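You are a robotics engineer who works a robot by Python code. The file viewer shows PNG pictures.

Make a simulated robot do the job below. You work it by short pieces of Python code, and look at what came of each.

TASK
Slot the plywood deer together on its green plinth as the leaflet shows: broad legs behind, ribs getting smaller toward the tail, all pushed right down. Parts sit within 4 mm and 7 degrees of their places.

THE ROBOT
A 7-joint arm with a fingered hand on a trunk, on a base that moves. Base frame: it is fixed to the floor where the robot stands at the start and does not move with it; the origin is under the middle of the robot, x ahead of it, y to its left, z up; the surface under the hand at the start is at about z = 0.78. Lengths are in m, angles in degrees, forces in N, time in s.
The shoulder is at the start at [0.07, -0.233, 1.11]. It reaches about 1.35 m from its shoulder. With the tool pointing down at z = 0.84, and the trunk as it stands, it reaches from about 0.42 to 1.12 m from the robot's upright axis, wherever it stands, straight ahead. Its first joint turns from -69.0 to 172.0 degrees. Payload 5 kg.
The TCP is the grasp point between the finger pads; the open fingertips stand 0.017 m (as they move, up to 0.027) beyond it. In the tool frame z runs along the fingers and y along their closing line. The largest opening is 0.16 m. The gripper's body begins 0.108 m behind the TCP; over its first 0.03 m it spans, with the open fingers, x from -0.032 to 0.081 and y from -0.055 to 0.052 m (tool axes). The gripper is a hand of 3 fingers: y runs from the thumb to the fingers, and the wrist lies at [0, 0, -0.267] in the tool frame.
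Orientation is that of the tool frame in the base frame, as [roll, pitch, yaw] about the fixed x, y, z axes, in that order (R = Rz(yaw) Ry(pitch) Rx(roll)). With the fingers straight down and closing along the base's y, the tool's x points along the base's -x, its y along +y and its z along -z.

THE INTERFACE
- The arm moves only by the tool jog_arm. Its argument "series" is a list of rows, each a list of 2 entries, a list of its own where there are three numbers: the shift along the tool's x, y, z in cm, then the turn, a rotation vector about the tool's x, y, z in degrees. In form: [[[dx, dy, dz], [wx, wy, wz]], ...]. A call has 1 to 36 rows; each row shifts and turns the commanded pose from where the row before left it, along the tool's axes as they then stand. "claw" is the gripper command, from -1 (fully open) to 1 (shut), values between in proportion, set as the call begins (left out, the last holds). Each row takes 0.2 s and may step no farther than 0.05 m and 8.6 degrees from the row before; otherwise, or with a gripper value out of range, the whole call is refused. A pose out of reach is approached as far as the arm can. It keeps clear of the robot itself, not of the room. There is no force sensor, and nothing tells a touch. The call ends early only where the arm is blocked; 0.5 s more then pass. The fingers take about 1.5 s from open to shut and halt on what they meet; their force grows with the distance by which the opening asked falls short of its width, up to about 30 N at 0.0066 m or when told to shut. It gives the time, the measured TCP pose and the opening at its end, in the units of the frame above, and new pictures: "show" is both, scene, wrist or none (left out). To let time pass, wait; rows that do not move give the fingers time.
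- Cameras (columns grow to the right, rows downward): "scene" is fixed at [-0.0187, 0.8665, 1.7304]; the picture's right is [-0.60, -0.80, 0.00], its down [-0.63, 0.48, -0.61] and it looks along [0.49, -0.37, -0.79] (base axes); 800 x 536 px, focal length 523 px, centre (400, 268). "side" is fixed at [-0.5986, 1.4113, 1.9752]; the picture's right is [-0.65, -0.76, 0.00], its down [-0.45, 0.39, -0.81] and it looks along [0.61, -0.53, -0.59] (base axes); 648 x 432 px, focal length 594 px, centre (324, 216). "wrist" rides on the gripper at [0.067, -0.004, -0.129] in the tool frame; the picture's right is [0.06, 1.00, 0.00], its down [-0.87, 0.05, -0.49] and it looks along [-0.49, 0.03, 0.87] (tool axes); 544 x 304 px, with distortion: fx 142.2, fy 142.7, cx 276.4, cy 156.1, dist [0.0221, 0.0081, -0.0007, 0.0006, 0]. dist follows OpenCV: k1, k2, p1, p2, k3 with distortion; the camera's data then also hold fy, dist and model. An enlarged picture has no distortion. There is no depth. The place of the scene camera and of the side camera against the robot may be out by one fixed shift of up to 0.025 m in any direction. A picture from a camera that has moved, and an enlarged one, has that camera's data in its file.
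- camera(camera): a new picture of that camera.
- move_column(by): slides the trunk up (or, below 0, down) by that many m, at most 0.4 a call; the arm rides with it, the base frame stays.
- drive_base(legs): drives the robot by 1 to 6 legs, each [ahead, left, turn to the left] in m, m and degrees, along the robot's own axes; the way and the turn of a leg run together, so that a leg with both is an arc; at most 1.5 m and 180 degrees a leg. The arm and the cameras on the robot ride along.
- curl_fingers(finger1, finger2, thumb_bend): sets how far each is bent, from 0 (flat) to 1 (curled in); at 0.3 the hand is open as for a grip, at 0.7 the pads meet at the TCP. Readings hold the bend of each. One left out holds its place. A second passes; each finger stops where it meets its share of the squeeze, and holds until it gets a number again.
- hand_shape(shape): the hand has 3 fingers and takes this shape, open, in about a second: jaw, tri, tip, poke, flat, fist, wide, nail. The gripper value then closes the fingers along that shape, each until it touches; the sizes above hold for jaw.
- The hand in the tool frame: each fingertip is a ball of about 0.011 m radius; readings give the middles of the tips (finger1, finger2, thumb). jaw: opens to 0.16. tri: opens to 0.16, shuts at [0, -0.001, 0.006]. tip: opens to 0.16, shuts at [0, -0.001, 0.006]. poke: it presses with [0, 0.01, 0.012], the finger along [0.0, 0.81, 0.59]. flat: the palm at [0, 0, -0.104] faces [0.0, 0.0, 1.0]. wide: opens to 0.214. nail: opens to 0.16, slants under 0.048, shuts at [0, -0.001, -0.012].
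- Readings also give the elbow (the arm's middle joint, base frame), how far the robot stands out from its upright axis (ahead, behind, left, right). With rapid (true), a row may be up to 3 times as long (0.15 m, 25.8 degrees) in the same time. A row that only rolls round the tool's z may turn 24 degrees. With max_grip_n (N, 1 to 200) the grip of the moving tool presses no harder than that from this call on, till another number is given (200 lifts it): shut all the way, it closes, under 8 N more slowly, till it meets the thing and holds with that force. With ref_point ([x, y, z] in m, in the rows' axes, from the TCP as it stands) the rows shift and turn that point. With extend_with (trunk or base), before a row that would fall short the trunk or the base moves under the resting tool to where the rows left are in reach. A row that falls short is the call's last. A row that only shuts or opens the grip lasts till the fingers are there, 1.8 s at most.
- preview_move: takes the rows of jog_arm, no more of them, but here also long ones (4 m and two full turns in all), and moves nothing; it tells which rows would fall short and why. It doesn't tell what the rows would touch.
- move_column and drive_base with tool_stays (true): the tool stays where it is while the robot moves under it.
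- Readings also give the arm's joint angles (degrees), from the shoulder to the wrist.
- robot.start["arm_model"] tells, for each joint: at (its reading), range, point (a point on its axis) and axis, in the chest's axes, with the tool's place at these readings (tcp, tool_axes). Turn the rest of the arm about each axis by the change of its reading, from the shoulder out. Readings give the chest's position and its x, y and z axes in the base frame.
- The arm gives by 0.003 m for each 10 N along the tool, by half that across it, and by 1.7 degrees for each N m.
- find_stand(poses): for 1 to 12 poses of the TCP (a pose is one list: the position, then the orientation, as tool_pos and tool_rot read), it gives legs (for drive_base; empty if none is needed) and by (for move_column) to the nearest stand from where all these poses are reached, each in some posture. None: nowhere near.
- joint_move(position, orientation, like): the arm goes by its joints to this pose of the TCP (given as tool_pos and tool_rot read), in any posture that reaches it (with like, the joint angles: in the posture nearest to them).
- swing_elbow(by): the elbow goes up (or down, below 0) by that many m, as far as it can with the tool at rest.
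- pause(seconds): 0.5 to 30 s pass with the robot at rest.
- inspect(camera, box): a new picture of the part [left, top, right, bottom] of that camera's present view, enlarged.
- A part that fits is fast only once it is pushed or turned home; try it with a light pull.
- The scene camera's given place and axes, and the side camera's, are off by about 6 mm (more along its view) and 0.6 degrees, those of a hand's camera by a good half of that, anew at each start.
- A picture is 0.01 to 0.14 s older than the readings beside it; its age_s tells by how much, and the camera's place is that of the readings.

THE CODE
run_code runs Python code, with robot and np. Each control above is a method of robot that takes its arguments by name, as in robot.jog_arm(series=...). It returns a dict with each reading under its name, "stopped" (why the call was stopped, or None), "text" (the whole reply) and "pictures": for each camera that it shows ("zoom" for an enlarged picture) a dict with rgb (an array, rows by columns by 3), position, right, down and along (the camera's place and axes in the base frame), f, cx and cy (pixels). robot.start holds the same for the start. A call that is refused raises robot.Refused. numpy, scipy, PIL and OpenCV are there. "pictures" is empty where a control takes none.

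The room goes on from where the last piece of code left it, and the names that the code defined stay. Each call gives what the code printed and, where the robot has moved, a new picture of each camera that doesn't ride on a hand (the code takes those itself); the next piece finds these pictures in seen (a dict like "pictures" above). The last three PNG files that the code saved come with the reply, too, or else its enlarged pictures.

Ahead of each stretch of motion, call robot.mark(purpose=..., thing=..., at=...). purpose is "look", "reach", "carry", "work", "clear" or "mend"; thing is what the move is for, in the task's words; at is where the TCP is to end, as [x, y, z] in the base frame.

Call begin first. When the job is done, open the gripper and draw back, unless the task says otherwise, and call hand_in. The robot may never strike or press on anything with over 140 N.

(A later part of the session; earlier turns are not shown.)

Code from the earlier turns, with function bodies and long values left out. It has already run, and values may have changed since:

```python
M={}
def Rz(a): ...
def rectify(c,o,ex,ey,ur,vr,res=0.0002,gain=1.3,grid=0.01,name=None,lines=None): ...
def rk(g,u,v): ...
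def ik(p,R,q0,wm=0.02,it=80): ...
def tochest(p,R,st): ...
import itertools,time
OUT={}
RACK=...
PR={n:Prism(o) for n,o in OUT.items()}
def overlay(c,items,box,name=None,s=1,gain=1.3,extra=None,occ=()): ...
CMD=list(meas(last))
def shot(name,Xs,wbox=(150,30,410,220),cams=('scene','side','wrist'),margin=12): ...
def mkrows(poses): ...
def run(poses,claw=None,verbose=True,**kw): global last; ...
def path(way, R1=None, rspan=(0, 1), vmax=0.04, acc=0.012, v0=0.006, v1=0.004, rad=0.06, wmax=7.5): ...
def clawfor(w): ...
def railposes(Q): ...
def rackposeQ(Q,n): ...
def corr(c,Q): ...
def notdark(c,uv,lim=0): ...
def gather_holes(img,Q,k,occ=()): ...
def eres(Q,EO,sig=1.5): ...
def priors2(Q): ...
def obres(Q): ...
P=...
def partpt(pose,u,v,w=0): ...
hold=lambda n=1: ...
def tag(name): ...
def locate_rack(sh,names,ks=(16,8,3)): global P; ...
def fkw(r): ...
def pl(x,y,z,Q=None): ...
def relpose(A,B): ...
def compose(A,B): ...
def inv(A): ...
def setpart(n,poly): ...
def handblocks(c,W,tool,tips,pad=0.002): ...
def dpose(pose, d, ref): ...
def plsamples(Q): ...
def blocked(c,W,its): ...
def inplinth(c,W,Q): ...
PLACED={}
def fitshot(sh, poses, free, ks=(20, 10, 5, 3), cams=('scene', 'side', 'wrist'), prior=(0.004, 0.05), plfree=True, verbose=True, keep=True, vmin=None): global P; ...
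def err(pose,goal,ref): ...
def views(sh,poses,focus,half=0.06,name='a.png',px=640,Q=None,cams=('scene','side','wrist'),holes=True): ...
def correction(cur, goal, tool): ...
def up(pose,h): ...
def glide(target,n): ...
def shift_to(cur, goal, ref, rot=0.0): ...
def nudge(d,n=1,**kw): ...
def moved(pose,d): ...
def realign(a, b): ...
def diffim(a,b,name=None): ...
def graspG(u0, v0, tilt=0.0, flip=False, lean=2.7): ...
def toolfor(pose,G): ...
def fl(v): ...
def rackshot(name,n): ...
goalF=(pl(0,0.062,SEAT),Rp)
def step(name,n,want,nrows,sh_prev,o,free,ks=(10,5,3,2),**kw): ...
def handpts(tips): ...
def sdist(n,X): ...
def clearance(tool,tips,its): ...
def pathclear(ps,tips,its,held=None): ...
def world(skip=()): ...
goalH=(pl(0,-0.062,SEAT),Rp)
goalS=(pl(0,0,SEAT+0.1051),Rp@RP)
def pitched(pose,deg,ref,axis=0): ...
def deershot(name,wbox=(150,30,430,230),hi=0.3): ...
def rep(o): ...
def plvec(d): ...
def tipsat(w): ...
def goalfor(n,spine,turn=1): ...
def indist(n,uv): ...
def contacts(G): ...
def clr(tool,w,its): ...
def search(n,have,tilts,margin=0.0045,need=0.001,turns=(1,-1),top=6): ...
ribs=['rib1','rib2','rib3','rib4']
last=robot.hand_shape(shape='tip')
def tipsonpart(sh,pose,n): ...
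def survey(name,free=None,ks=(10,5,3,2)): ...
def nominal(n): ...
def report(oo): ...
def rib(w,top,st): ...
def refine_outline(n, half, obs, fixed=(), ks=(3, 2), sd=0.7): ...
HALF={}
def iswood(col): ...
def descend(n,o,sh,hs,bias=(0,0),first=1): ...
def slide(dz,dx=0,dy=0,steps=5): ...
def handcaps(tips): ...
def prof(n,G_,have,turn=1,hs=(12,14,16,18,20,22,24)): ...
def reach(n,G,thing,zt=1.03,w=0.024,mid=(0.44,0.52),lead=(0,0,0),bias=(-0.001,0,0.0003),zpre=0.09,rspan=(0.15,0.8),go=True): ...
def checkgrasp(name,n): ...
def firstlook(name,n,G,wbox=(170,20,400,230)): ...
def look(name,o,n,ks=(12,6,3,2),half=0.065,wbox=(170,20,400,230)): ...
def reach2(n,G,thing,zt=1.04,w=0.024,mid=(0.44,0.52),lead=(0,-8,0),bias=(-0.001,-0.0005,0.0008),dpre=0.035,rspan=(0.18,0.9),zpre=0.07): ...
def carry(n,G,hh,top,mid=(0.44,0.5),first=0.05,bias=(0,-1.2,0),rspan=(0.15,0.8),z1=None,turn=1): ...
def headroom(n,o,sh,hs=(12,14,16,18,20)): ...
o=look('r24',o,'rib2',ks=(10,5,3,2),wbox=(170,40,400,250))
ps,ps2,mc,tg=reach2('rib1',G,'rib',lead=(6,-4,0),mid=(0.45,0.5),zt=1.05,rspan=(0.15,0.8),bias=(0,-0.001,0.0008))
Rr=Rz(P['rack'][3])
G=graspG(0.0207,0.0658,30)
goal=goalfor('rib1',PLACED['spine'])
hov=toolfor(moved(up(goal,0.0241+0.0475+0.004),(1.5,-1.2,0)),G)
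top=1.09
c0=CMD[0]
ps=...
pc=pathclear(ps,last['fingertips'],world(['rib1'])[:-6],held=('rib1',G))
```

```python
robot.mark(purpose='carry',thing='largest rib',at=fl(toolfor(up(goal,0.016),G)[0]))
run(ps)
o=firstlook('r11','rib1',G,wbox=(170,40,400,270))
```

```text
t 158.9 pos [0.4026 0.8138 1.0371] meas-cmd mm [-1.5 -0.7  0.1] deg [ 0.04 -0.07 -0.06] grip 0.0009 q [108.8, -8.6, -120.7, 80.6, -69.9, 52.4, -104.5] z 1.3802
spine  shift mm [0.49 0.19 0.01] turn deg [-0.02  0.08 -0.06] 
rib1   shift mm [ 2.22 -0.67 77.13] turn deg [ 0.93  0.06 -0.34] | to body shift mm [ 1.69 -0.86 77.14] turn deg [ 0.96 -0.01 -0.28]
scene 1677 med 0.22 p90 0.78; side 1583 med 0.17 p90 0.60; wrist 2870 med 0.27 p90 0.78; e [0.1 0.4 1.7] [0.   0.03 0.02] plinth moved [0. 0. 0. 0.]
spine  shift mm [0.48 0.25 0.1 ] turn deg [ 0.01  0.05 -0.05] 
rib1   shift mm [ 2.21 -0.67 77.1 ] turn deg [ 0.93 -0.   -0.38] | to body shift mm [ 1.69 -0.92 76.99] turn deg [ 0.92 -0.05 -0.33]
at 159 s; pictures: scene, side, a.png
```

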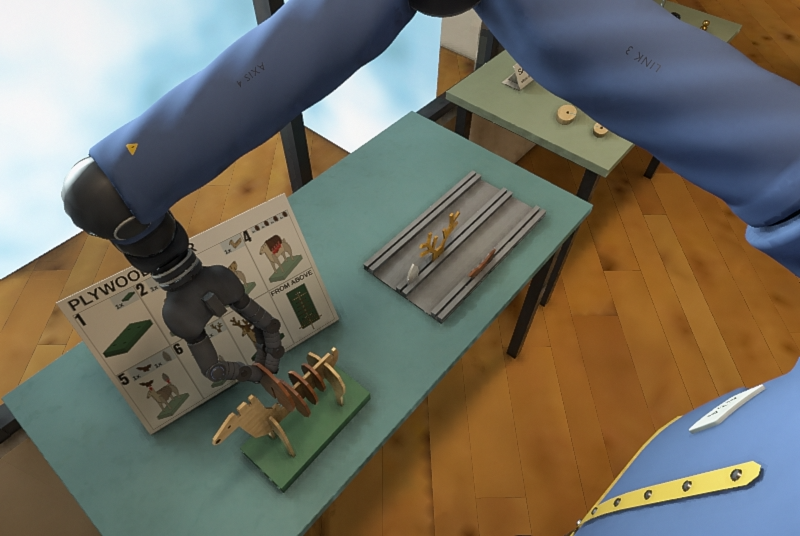

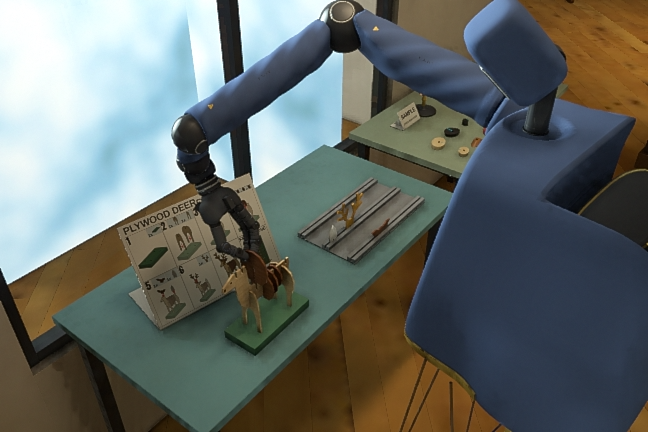

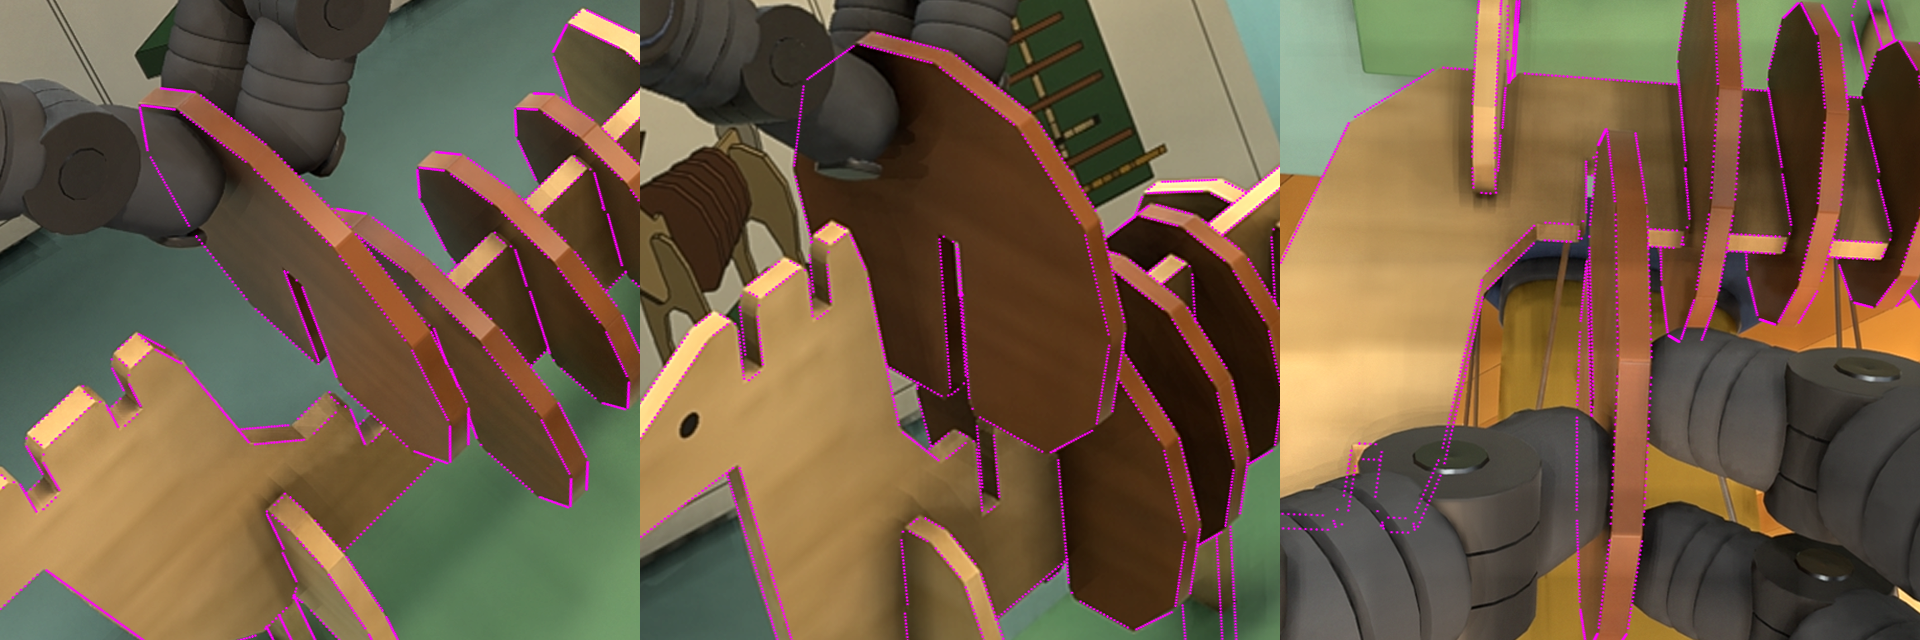

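```python
headroom('rib1',o,'r11',hs=(14,16,18,30,50))
o=descend('rib1',o,'r11',[74,70.5,65,59,54,50],first=2,bias=(-0.3,0.3))
o=look('r12',o,'rib1',wbox=(170,40,400,270))
```

```text
h 14 [{'spine': 5.9, 'rib2': -0.3}, {'spine': 2.7, 'rib2': -0.7}]
 h 16 [{'spine': 6.6, 'rib2': 0.7}, {'spine': 2.7, 'rib2': 0.5}]
 h 18 [{'spine': 7.3, 'rib2': 1.9}, {'spine': 2.7, 'rib2': 1.9}]
 h 30 [{}, {'spine': 3.3}]
 h 50 [{}, {'spine': 4.5}]
t 160.5 pos [0.4001 0.8172 1.0088] meas-cmd mm [-1.7  1.3 -1.2] deg [0.14 0.11 0.26] grip 0.0009 q [107.0, -9.9, -121.9, 79.5, -69.3, 51.3, -104.6] z 1.3802
scene 2686 med 0.25 p90 0.61; side 2618 med 0.17 p90 0.56; wrist 2411 med 0.32 p90 0.98; e [ 2.  -0.5  0.7] [ 0.01 -0.01  0.08] plinth moved [0. 0. 0. 0.]
spine  shift mm [0.35 0.34 0.15] turn deg [-0.01 -0.14 -0.02] 
rib1   shift mm [-0.04  1.46 49.85] turn deg [0.17 0.02 0.12] | to body shift mm [-0.41  1.12 49.7 ] turn deg [0.18 0.16 0.14]
hand clearance mm {'spine': 9.9}
at 161 s; pictures: scene, side, a.png
```

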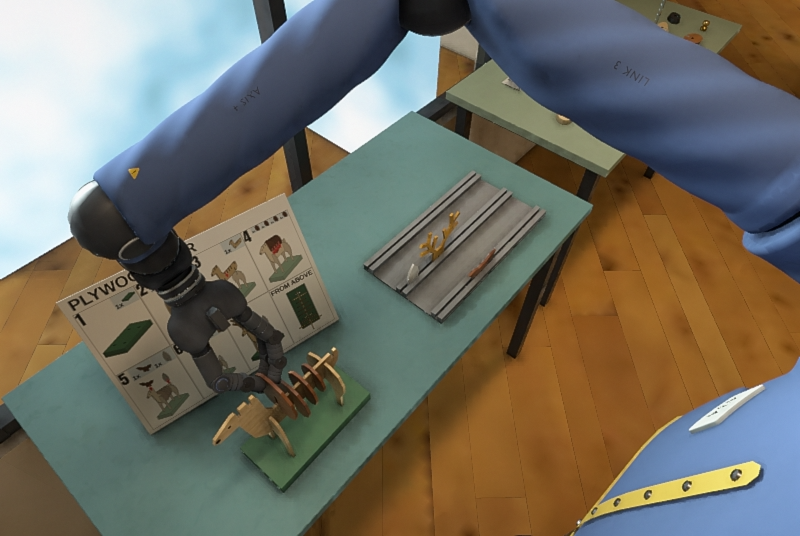

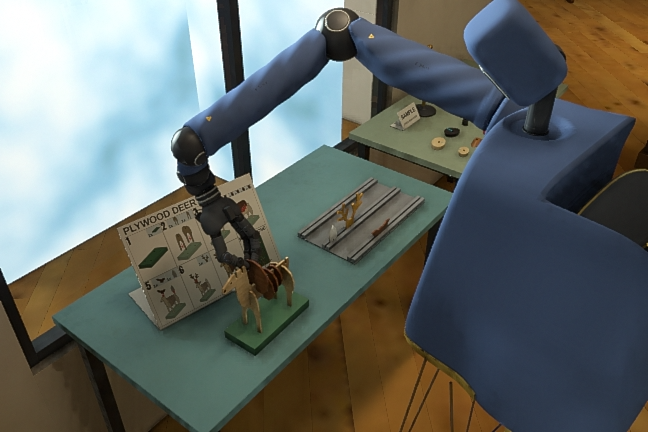

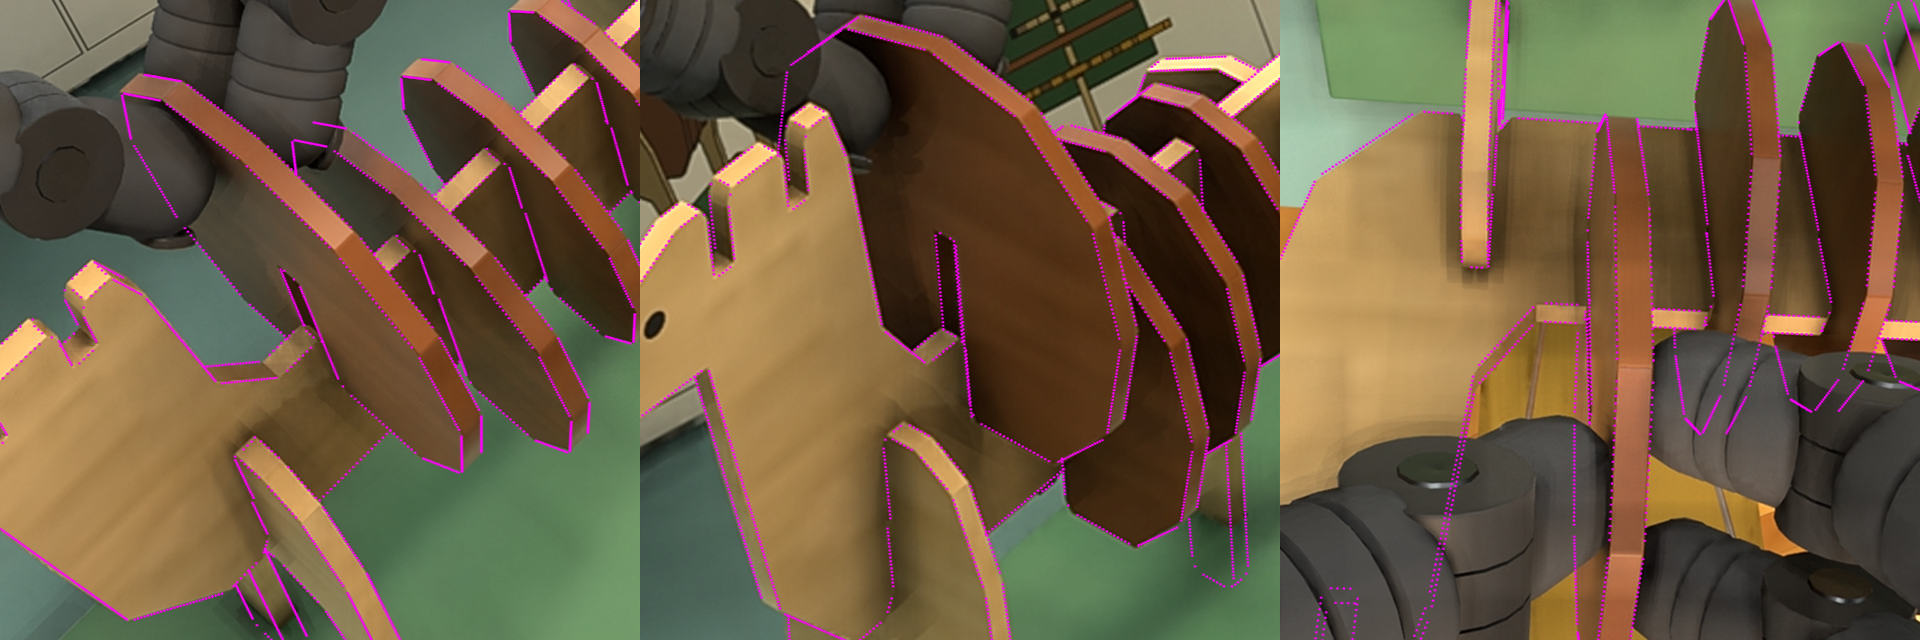

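```python
slide(-32.7,0.4,-1.2,8); o['rib1']=moved(o['rib1'],[0.4,-1.2,-32.7])
o=look('r13',o,'rib1',wbox=(170,40,400,270))
```

```text
t 162.4 pos [0.4015 0.8156 0.9778] meas-cmd mm [-1.   0.8  0.5] deg [0.14 0.11 0.26] grip 0.0009 q [104.7, -10.3, -123.3, 78.4, -68.2, 49.8, -104.7] z 1.3802
scene 2628 med 0.26 p90 0.59; side 2521 med 0.18 p90 0.54; wrist 2064 med 0.34 p90 1.07; e [ 0.7 -0.6  0.9] [-0.02 -0.12  0.13] plinth moved [0. 0. 0. 0.]
spine  shift mm [0.86 0.13 0.19] turn deg [ 0.07  0.09 -0.38] 
rib1   shift mm [ 1.3  -0.12 18.61] turn deg [0.09 0.11 0.2 ] | to body shift mm [ 0.2  -0.25 18.38] turn deg [0.03 0.02 0.58]
hand clearance mm {'legF': 17.0, 'spine': 6.1, 'rib2': 1.8}
at 162 s; pictures: scene, side, a.png
```

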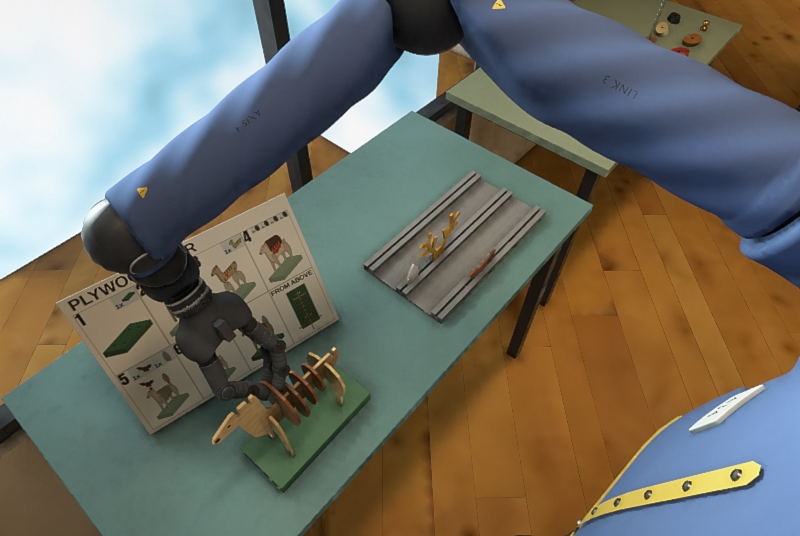

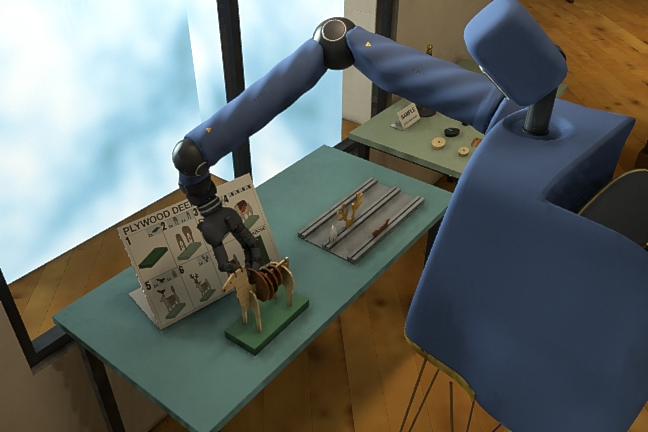

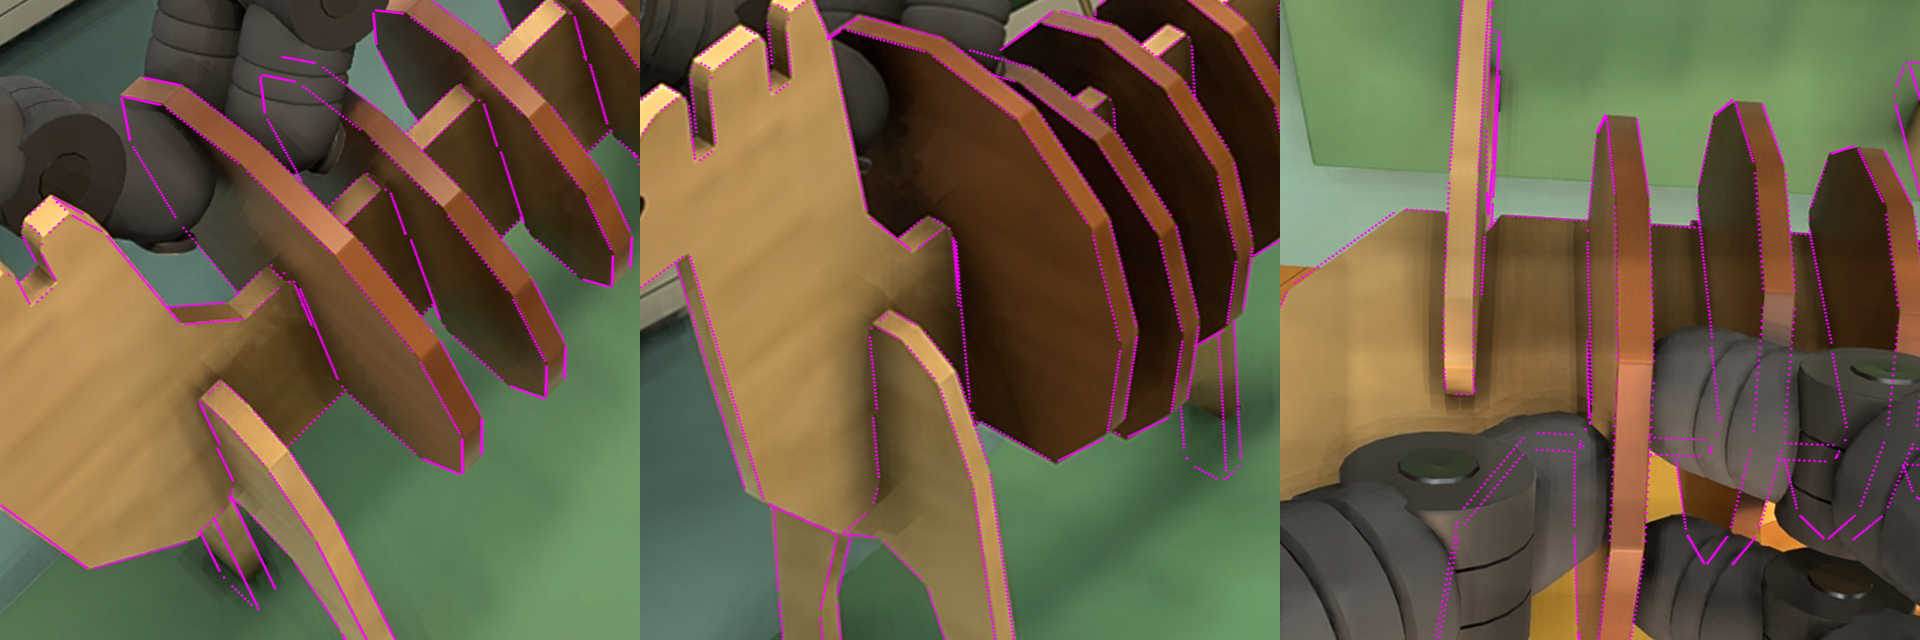

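```python
robot.mark(purpose='clear',thing='largest rib',at=fl(CMD[0]+[0,0,0.06]))
nudge([-0.5,0.2,0.3],3,claw=clawfor(0.010)); print(last['fingertips'])
o['rib1']=goalfor('rib1',o['spine'])
o=look('r14',o,'rib1',ks=(10,5,3,2),wbox=(170,40,400,270))
PLACED.update(o); report(o)
```

```text
t 163.8 pos [0.4018 0.815  0.9785] meas-cmd mm [-0.1  0.1  0.9] deg [0.16 0.02 0.26] grip 0.0112 q [104.7, -10.3, -123.1, 78.6, -68.2, 49.7, -104.5] z 1.3802
[[0.0153, 0.0162, 0.0057], [-0.0147, 0.016, 0.0062], [0.0003, -0.0173, 0.0053]]
scene 2548 med 0.26 p90 0.64; side 2431 med 0.16 p90 0.53; wrist 2037 med 0.36 p90 1.15; e [ 1.2 -1.6  1.6] [ 0.01 -0.07  0.03] plinth moved [0. 0. 0. 0.]
spine  shift mm [0.51 0.33 0.21] turn deg [-0.   -0.02 -0.14] 
rib1   shift mm [0.53 0.38 0.4 ] turn deg [-0.03 -0.13 -0.1 ] | to body shift mm [-0.07  0.05  0.2 ] turn deg [-0.03 -0.12  0.04]
hand clearance mm {'legF': 16.5, 'spine': 4.8, 'rib2': 0.9}
legH   shift mm [ 0.17  0.01 -0.06] turn deg [0.06 0.03 0.14] 
legF   shift mm [0.02 0.33 0.15] turn deg [-0.1  -0.22  0.18] 
spine  shift mm [0.51 0.33 0.21] turn deg [-0.   -0.02 -0.14] 
rib4   shift mm [0.5 0.1 0.3] turn deg [-0.13  0.39 -0.93] | to body shift mm [ 0.08 -0.23  0.1 ] turn deg [-0.12  0.4  -0.79]
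rib3   shift mm [0.38 0.43 0.44] turn deg [-0.04  0.24 -0.39] | to body shift mm [-0.1   0.1   0.24] turn deg [-0.03  0.26 -0.26]
rib2   shift mm [0.29 0.26 0.69] turn deg [-0.09 -0.04 -0.05] | to body shift mm [-0.25 -0.06  0.48] turn deg [-0.08 -0.02  0.09]
rib1   shift mm [0.53 0.38 0.4 ] turn deg [-0.03 -0.13 -0.1 ] | to body shift mm [-0.07  0.05  0.2 ] turn deg [-0.03 -0.12  0.04]
at 164 s; pictures: scene, side, a.png
```

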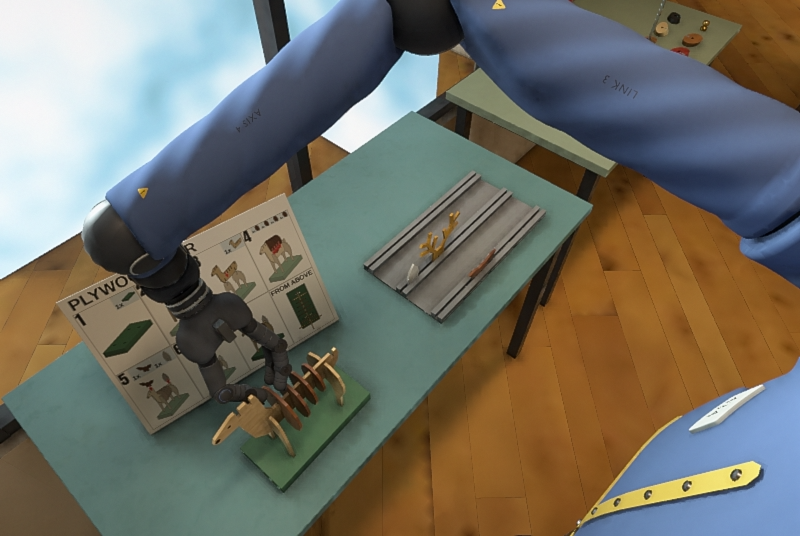

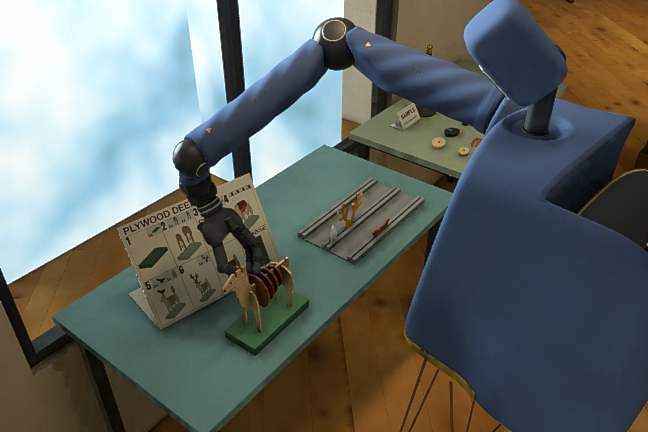

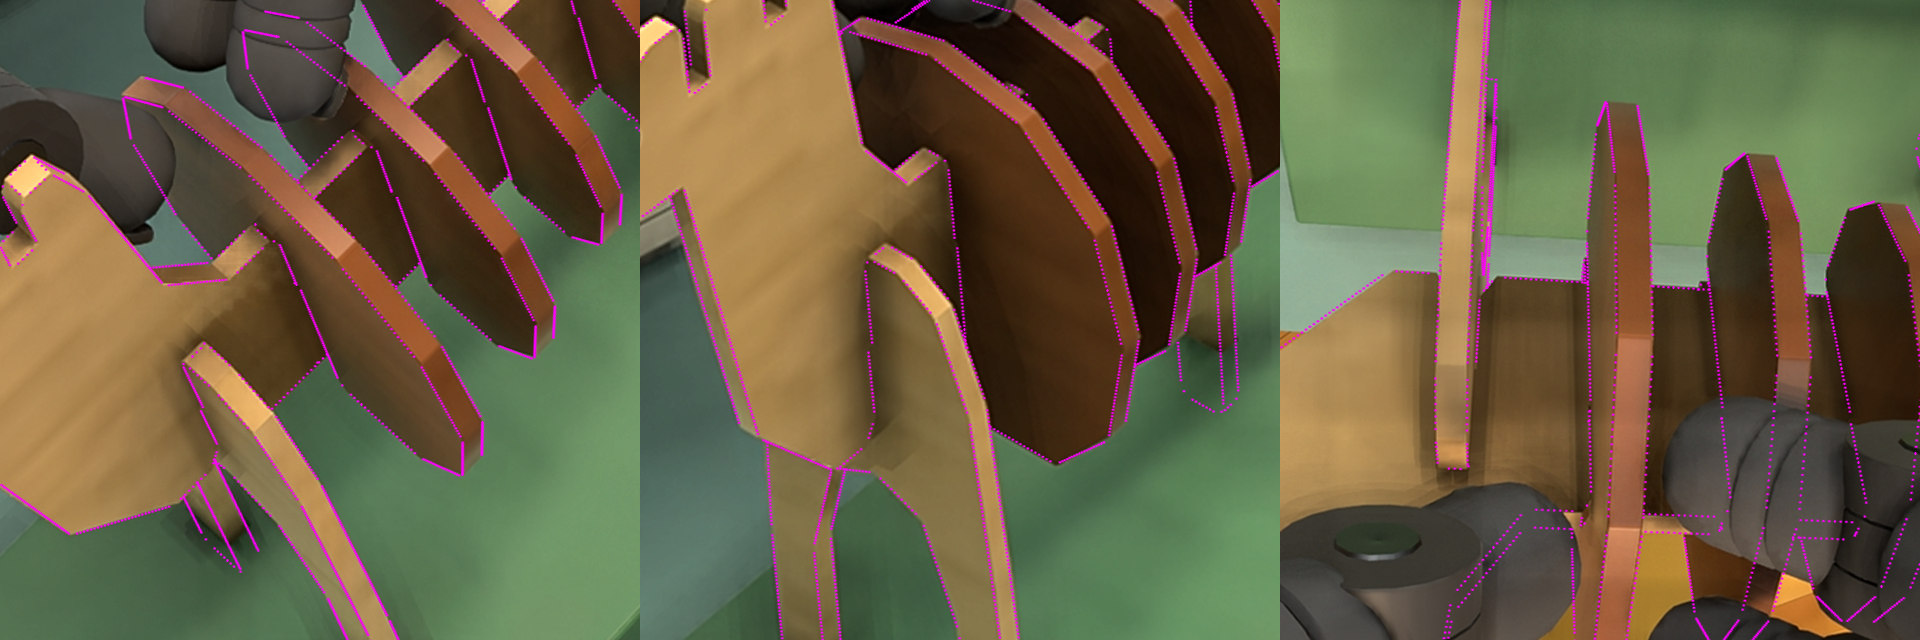

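```python
for n,fx in (('ears',(2,3,4)),('tail',(2,3,4)),('antl',(2,3,4))):
    full=OUT[n]; half=full[:len(full)//2+1]
    occ=[(m,rackposeQ(P,m)) for m in RACK if m!=n]+railposes(P)
    obs=[(img,rackposeQ(P,n),occ,None,None) for img in ('rack_sc','rack_sd')]
    HALF[n]=refine_outline(n,half,obs,fixed=fx,ks=(4,3,2),sd=1.0); print(n,np.round(HALF[n],1).tolist())
Xs=[rk(g,u,v) for g,u in ((1,-.2),(1,-.01),(2,-.11),(2,.01)) for v in (0,0.12)]
shot('k0',np.array(Xs),cams=('scene','side')); tag('k0')
its=[(n,rackposeQ(P,n)) for n in ('ears','tail','antl')]
c=corr(M['k0_side'],P); overlay(c,its,[0,0,c['rgb'].shape[1],c['rgb'].shape[0]],'a.png',2,occ=railposes(P))
def search(n,have,tilts,margin=0.0045,need=0.001,turns=(1,-1),top=6,rackneed=0.001,hmax=0.016):
    res=[]; pr=PR[n]; rp=rackposeQ(P,n)
    rk_its=[(m,rackposeQ(P,m)) for m in RACK if m not in have and m!=n and m not in PLACED]+railposes(P)
    U,V=np.meshgrid(np.arange(-0.06,0.061,0.001),np.arange(0.012,pr.poly[:,1].max(),0.001)); UV=np.c_[U.ravel(),V.ravel()]
    for tilt in tilts:
        off=contacts(graspG(0,0,tilt)); mg=np.min([indist(n,UV+c) for c in off],0)
        cand=UV[mg>=margin]; mgc=mg[mg>=margin]
        for turn in turns:
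            goal=goalfor(n,goalS,turn); its=[('spine',goalS),('legF',goalF),('legH',goalH)]+[(m,goalfor(m,goalS)) for m in have]; rs=[]
            for (u0,v0),m_ in zip(cand,mgc):
                G_=graspG(u0,v0,tilt); cr=min(clr(toolfor(rp,G_),None,rk_its),clr(toolfor(rp,G_),0.011,rk_its),clr(toolfor(rp,G_),0.022,rk_its))
                if cr<rackneed: continue
                for h in np.arange(0,hmax,0.002):
                    T_=toolfor(up(goal,h),G_); c_=min(clr(T_,0.011,its),clr(T_,None,its))
                    if c_>=need: rs.append((h,c_,u0,v0,m_,cr)); break
            if rs:
                rs.sort(key=lambda r:r[0]*0.3-r[4]-min(r[5],0.003)); res.append((turn,tilt)+tuple(np.round(np.array(rs[0])*1000,1)))
    res.sort(key=lambda r:r[2]*0.3-r[6]-min(r[7],3))
    print(n,'(turn,tilt,h,clear,u0,v0,margin,rackclear)')
    for r in res[:top]: print('   ',[float(x) for x in r])
t0=time.time()
search('ears',ribs,(0,5,10,15,20,-5,-10,-15,-20),margin=0.003,top=12,rackneed=0.0005); print(time.time()-t0)
search('tail',ribs+['ears'],(0,15,30,45,60,75,-15,-30,-45,-60,-75),margin=0.002,top=14); print(time.time()-t0)
```

```text
ears [[0.0, 2.9], [3.0, 2.9], [2.8, -10.2], [4.3, -12.8], [17.5, -12.8], [17.7, 4.3], [35.9, 6.8], [51.5, 28.7], [29.9, 29.6], [12.9, 20.6], [0.0, 22.6]]
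tail [[0.0, 4.8], [2.7, 4.8], [2.8, -10.2], [4.3, -12.8], [11.0, -12.8], [16.3, 0.0], [18.7, 16.8], [13.0, 38.6], [0.0, 56.5]]
antl [[0.0, 4.6], [2.7, 4.6], [2.8, -10.2], [4.3, -12.8], [20.0, -12.8], [19.9, 29.6], [29.7, 42.0], [32.2, 47.0], [67.6, 60.3], [64.5, 68.1], [38.2, 58.5], [45.6, 75.9], [70.0, 91.6], [65.3, 99.0], [45.4, 86.1], [41.7, 112.0], [33.2, 110.6], [37.5, 79.3], [26.7, 54.3], [18.9, 82.2], [10.7, 79.9], [20.2, 44.7], [8.5, 28.5], [0.0, 28.6]]
ears (turn,tilt,h,clear,u0,v0,margin,rackclear)
    [1.0, 15.0, 0.0, 2.4, -30.0, 22.0, 3.5, 3.2]
    [-1.0, 15.0, 0.0, 1.9, -30.0, 22.0, 3.5, 3.2]
    [1.0, -15.0, 0.0, 2.4, 30.0, 22.0, 3.5, 3.2]
    [-1.0, -15.0, 0.0, 1.9, 30.0, 22.0, 3.5, 3.2]
    [1.0, 10.0, 0.0, 1.3, -29.0, 21.0, 3.0, 3.6]
    [1.0, -10.0, 0.0, 1.3, 29.0, 21.0, 3.0, 3.6]
    [-1.0, 10.0, 2.0, 1.3, -29.0, 21.0, 3.0, 3.6]
    [-1.0, -10.0, 2.0, 1.3, 29.0, 21.0, 3.0, 3.6]
    [1.0, 20.0, 0.0, 1.3, -29.0, 21.0, 3.4, 1.0]
    [1.0, -20.0, 0.0, 1.3, 29.0, 21.0, 3.4, 1.0]
    [-1.0, 20.0, 0.0, 1.1, -30.0, 21.0, 3.3, 1.0]
    [-1.0, -20.0, 0.0, 1.1, 30.0, 21.0, 3.3, 1.0]
19.225380659103394
tail (turn,tilt,h,clear,u0,v0,margin,rackclear)
    [1.0, -75.0, 14.0, 1.1, -5.0, 31.0, 6.0, 5.9]
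    [-1.0, -75.0, 14.0, 1.5, -4.0, 32.0, 5.9, 6.9]
    [1.0, -60.0, 10.0, 1.1, -6.0, 34.0, 4.3, 9.2]
    [-1.0, -60.0, 12.0, 1.0, -6.0, 33.0, 4.6, 8.2]
    [1.0, -45.0, 10.0, 1.5, -4.0, 30.0, 3.7, 5.8]
    [-1.0, -45.0, 10.0, 1.6, -4.0, 31.0, 3.4, 6.8]
    [-1.0, -30.0, 8.0, 1.1, -2.0, 30.0, 2.2, 7.8]
    [-1.0, 15.0, 8.0, 1.0, 1.0, 25.0, 2.1, 6.2]
    [-1.0, -15.0, 8.0, 1.0, -1.0, 25.0, 2.1, 6.2]
    [1.0, -30.0, 10.0, 1.3, -2.0, 29.0, 2.5, 6.8]
    [-1.0, 0.0, 10.0, 1.1, 0.0, 23.0, 2.2, 8.0]
    [1.0, 15.0, 14.0, 1.2, 1.0, 25.0, 2.1, 6.2]
    [1.0, -15.0, 14.0, 1.2, -1.0, 25.0, 2.1, 6.2]
35.2030770778656
at 164 s; pictures: a.png
```

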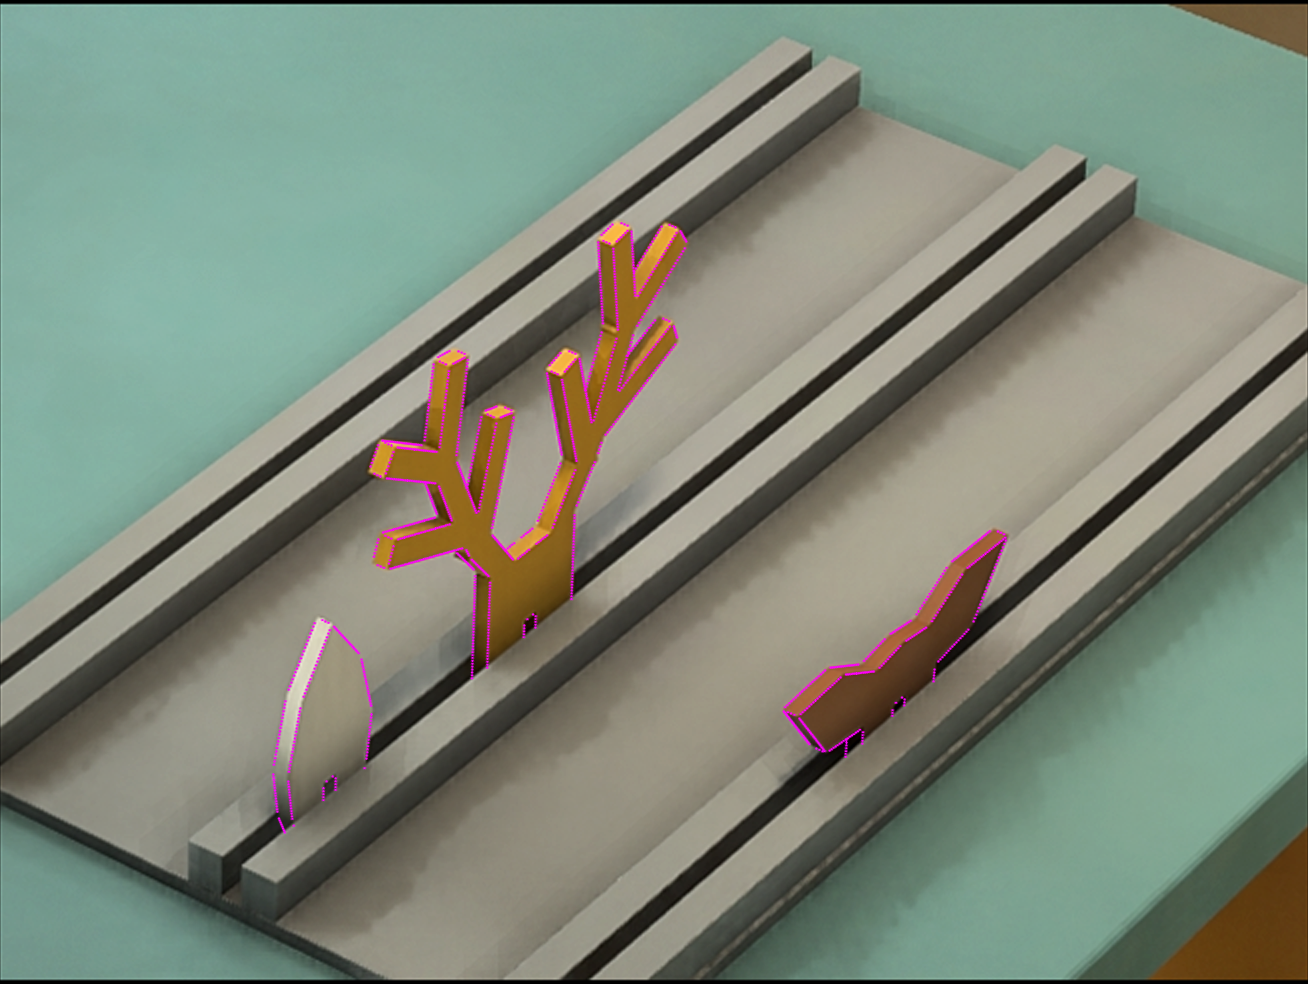

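```python
G=graspG(0.0293,0.0218,-16); print(indist('ears',contacts(G))*1000, [round(clr(toolfor(rackposeQ(P,'ears'),G),w,railposes(P))*1000,1) for w in (None,0.011,0.022)])
prof('ears',G,ribs,hs=(0,2,4))
for ps_ in (goalfor('ears',PLACED['spine']),up(goalfor('ears',PLACED['spine']),0.06),rackposeQ(P,'ears')): print(np.round(ik(*tochest(*toolfor(ps_,G),(-0.2055,0.5574,5,0.27)),last['joint angles'])[0]))
ps,ps2,mc,tg=reach2('ears',G,'ears',lead=(14,-4,0),mid=(0.44,0.55),zt=1.055,rspan=(0.15,0.9),bias=(-0.0008,-0.001,0.0012))
```

```text
[3.5627 3.9992 6.2355] [2.8, 3.0, 6.4]
ears margins [3.6 4.  6.2]
 h 0 [{'spine': 1.7}, {'spine': 2.8}]
 h 2 [{'spine': 2.0}, {'spine': 2.9}]
 h 4 [{'spine': 2.2}, {'spine': 3.2}]
[ 112.   -8. -113.  105.  -66.    0.  -76.]
[ 119.   -7. -111.  106.  -65.    6.  -75.]
[  94.   44. -124.  110.  -75.  -14.  -31.]
23 every row is in reach {'legF': 16.2, 'spine': 4.3, 'rib1': 4.2, 'rib2': 2.0, 'ears': 19.0} {'ears': 9.1, 'antl': 18.2, 'rail': 8.7}
at 164 s; pictures: scene, side
```

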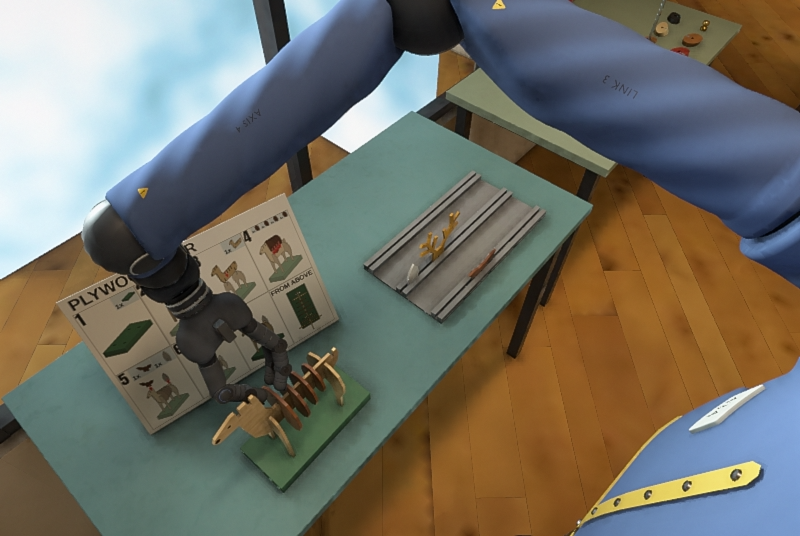

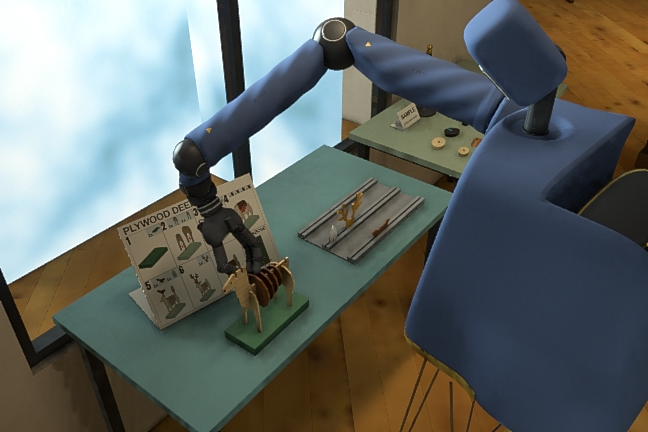

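```python
robot.mark(purpose='reach',thing='ears',at=fl(tg[0]))
run(ps)
if not last['stopped']: run(ps2,claw=clawfor(0.024))
pt,Rt=checkgrasp('e0','ears')
```

```text
t 169.5 pos [0.4608 0.2423 0.8627] meas-cmd mm [-0.4  0.8  1. ] deg [ 0.02  0.4  -0.  ] grip 0.0111 q [104.2, 41.3, -133.8, 114.6, -70.2, -8.7, -26.6] z 1.3797
t 171.2 pos [0.461  0.241  0.8254] meas-cmd mm [-0.2 -0.5 -1.3] deg [ 0.02  0.4  -0.  ] grip 0.0248 q [99.1, 42.0, -130.9, 112.4, -70.8, -11.7, -27.8] z 1.3772
e0 n 693 med 0.39 e mm/deg [-0.96  1.02  0.73] [ 0.1   0.01 -0.06]
true-cmd [-1.1  0.5 -0.6]
tips in part frame mm [[43.2, -23.3, 26.7], [14.0, -24.3, 18.4], [29.3, 23.4, 20.7]] margins [2.5 2.7 7.7]
at 171 s; pictures: scene, side, a.png
```

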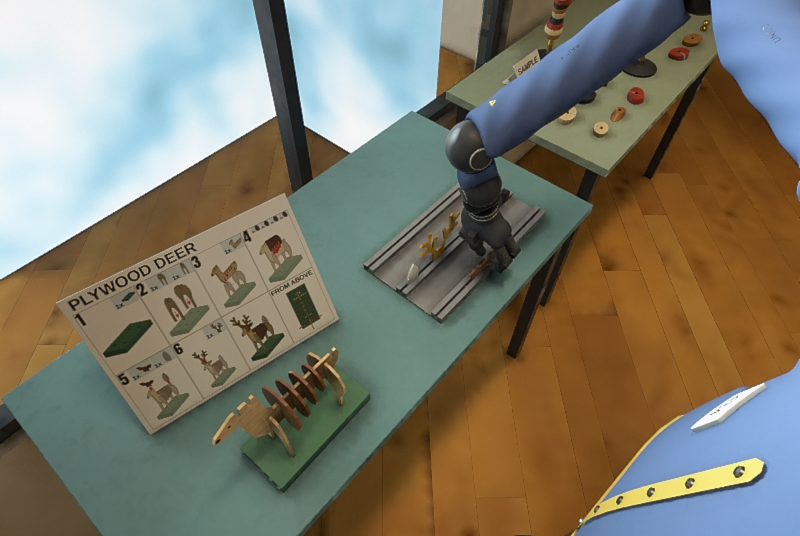

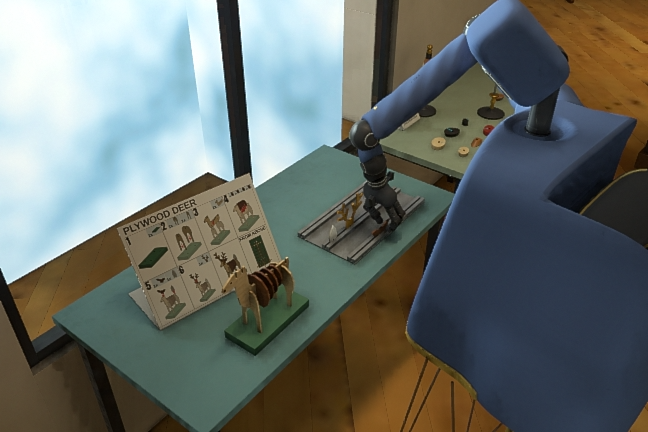

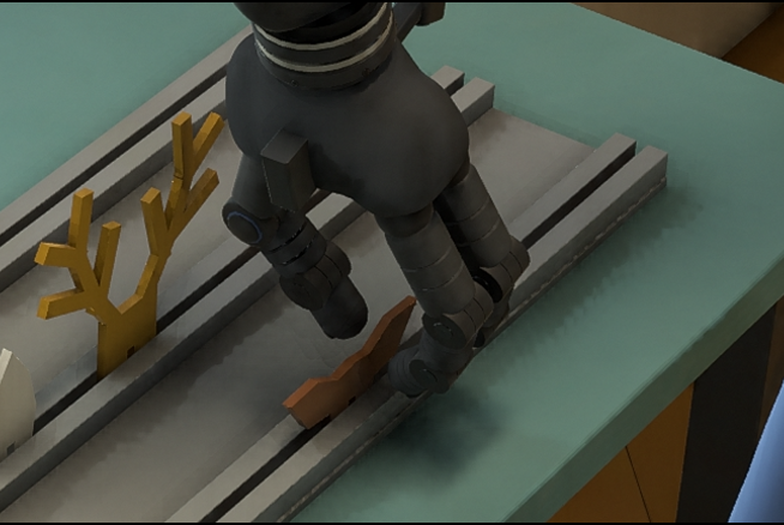

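```python
survey('d5')
run(hold(),claw=1.0); print(last['fingertips'])
G=graspG(0.0289,0.0221,-16)
ps,pc,goal=carry('ears',G,0.0161+0.0158+0.005,1.115,mid=(0.43,0.55),bias=(1.0,-1.0,0),z1=0.96)
assert min(pc.values())>2
robot.mark(purpose='carry',thing='ears',at=fl(toolfor(goal,G)[0]))
run(ps)
o=firstlook('e1','ears',G,wbox=(170,40,400,250))
n='ears'; c=corr(M['e1_side'],P); rectify(c,o[n][0]+o[n][1][:,1]*0.0025,-o[n][1][:,0],o[n][1][:,2],(-0.06,0.06),(-0.025,0.04),lines=[np.vstack([PR[n].poly,PR[n].poly[:1]])],name='b.png',grid=0.01,gain=2,res=0.0001);
```

```text
scene 2767 med 0.22 p90 0.55; side 2588 med 0.15 p90 0.50; e [0. 0. 0.] [0. 0. 0.] plinth moved [0. 0. 0. 0.]
legH   shift mm [ 0.09  0.   -0.06] turn deg [ 0.07 -0.01  0.01] 
legF   shift mm [0.15 0.28 0.12] turn deg [-0.03 -0.09  0.23] 
spine  shift mm [0.49 0.31 0.15] turn deg [-0.02  0.04 -0.12] 
rib4   shift mm [0.58 0.07 0.18] turn deg [-0.11  0.04 -0.86] | to body shift mm [ 0.16 -0.24  0.01] turn deg [-0.09 -0.   -0.74]
rib3   shift mm [0.39 0.41 0.45] turn deg [-0.08  0.22 -0.4 ] | to body shift mm [-0.07  0.11  0.29] turn deg [-0.06  0.17 -0.28]
rib2   shift mm [0.48 0.2  0.4 ] turn deg [-0.05  0.1   0.06] | to body shift mm [-0.04 -0.1   0.25] turn deg [-0.03  0.05  0.17]
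rib1   shift mm [0.64 0.33 0.25] turn deg [ 0.03  0.03 -0.14] | to body shift mm [0.08 0.03 0.11] turn deg [ 0.05 -0.01 -0.02]
t 172.9 pos [0.4609 0.2412 0.8254] meas-cmd mm [-0.3 -0.3 -1.3] deg [ 0.02  0.4  -0.  ] grip 0.0017 q [99.1, 42.0, -130.9, 112.5, -70.8, -11.7, -27.9] z 1.3772
[[0.0147, 0.0123, 0.0068], [-0.0152, 0.0112, 0.0054], [0.0003, -0.0109, 0.0039]]
26 every row is in reach {'held-spine': 6.1}
t 179.3 pos [0.4007 0.8587 1.0745] meas-cmd mm [ 2.4  0.1 -0.3] deg [ 0.03 -0.04  0.1 ] grip 0.0016 q [117.4, -7.5, -111.6, 106.9, -65.5, 4.1, -74.1] z 1.3789
spine  shift mm [0.49 0.31 0.15] turn deg [-0.02  0.04 -0.12] 
ears   shift mm [ 2.08  1.34 37.3 ] turn deg [ 1.85 -0.85 -0.93] | to body shift mm [ 1.36  1.   37.18] turn deg [ 1.87 -0.9  -0.81]
scene 1491 med 0.24 p90 0.86; side 1361 med 0.18 p90 0.56; wrist 394 med 0.19 p90 0.66; e [-1.5  0.3 -0.1] [ 0.07 -0.06 -0.02] plinth moved [0. 0. 0. 0.]
spine  shift mm [0.43 0.31 0.28] turn deg [-0.06  0.03 -0.13] 
ears   shift mm [ 1.99  1.35 37.3 ] turn deg [ 1.82 -0.72 -0.94] | to body shift mm [ 1.32  0.94 37.1 ] turn deg [ 1.88 -0.76 -0.81]
at 179 s; pictures: scene, side, a.png, b.png
```

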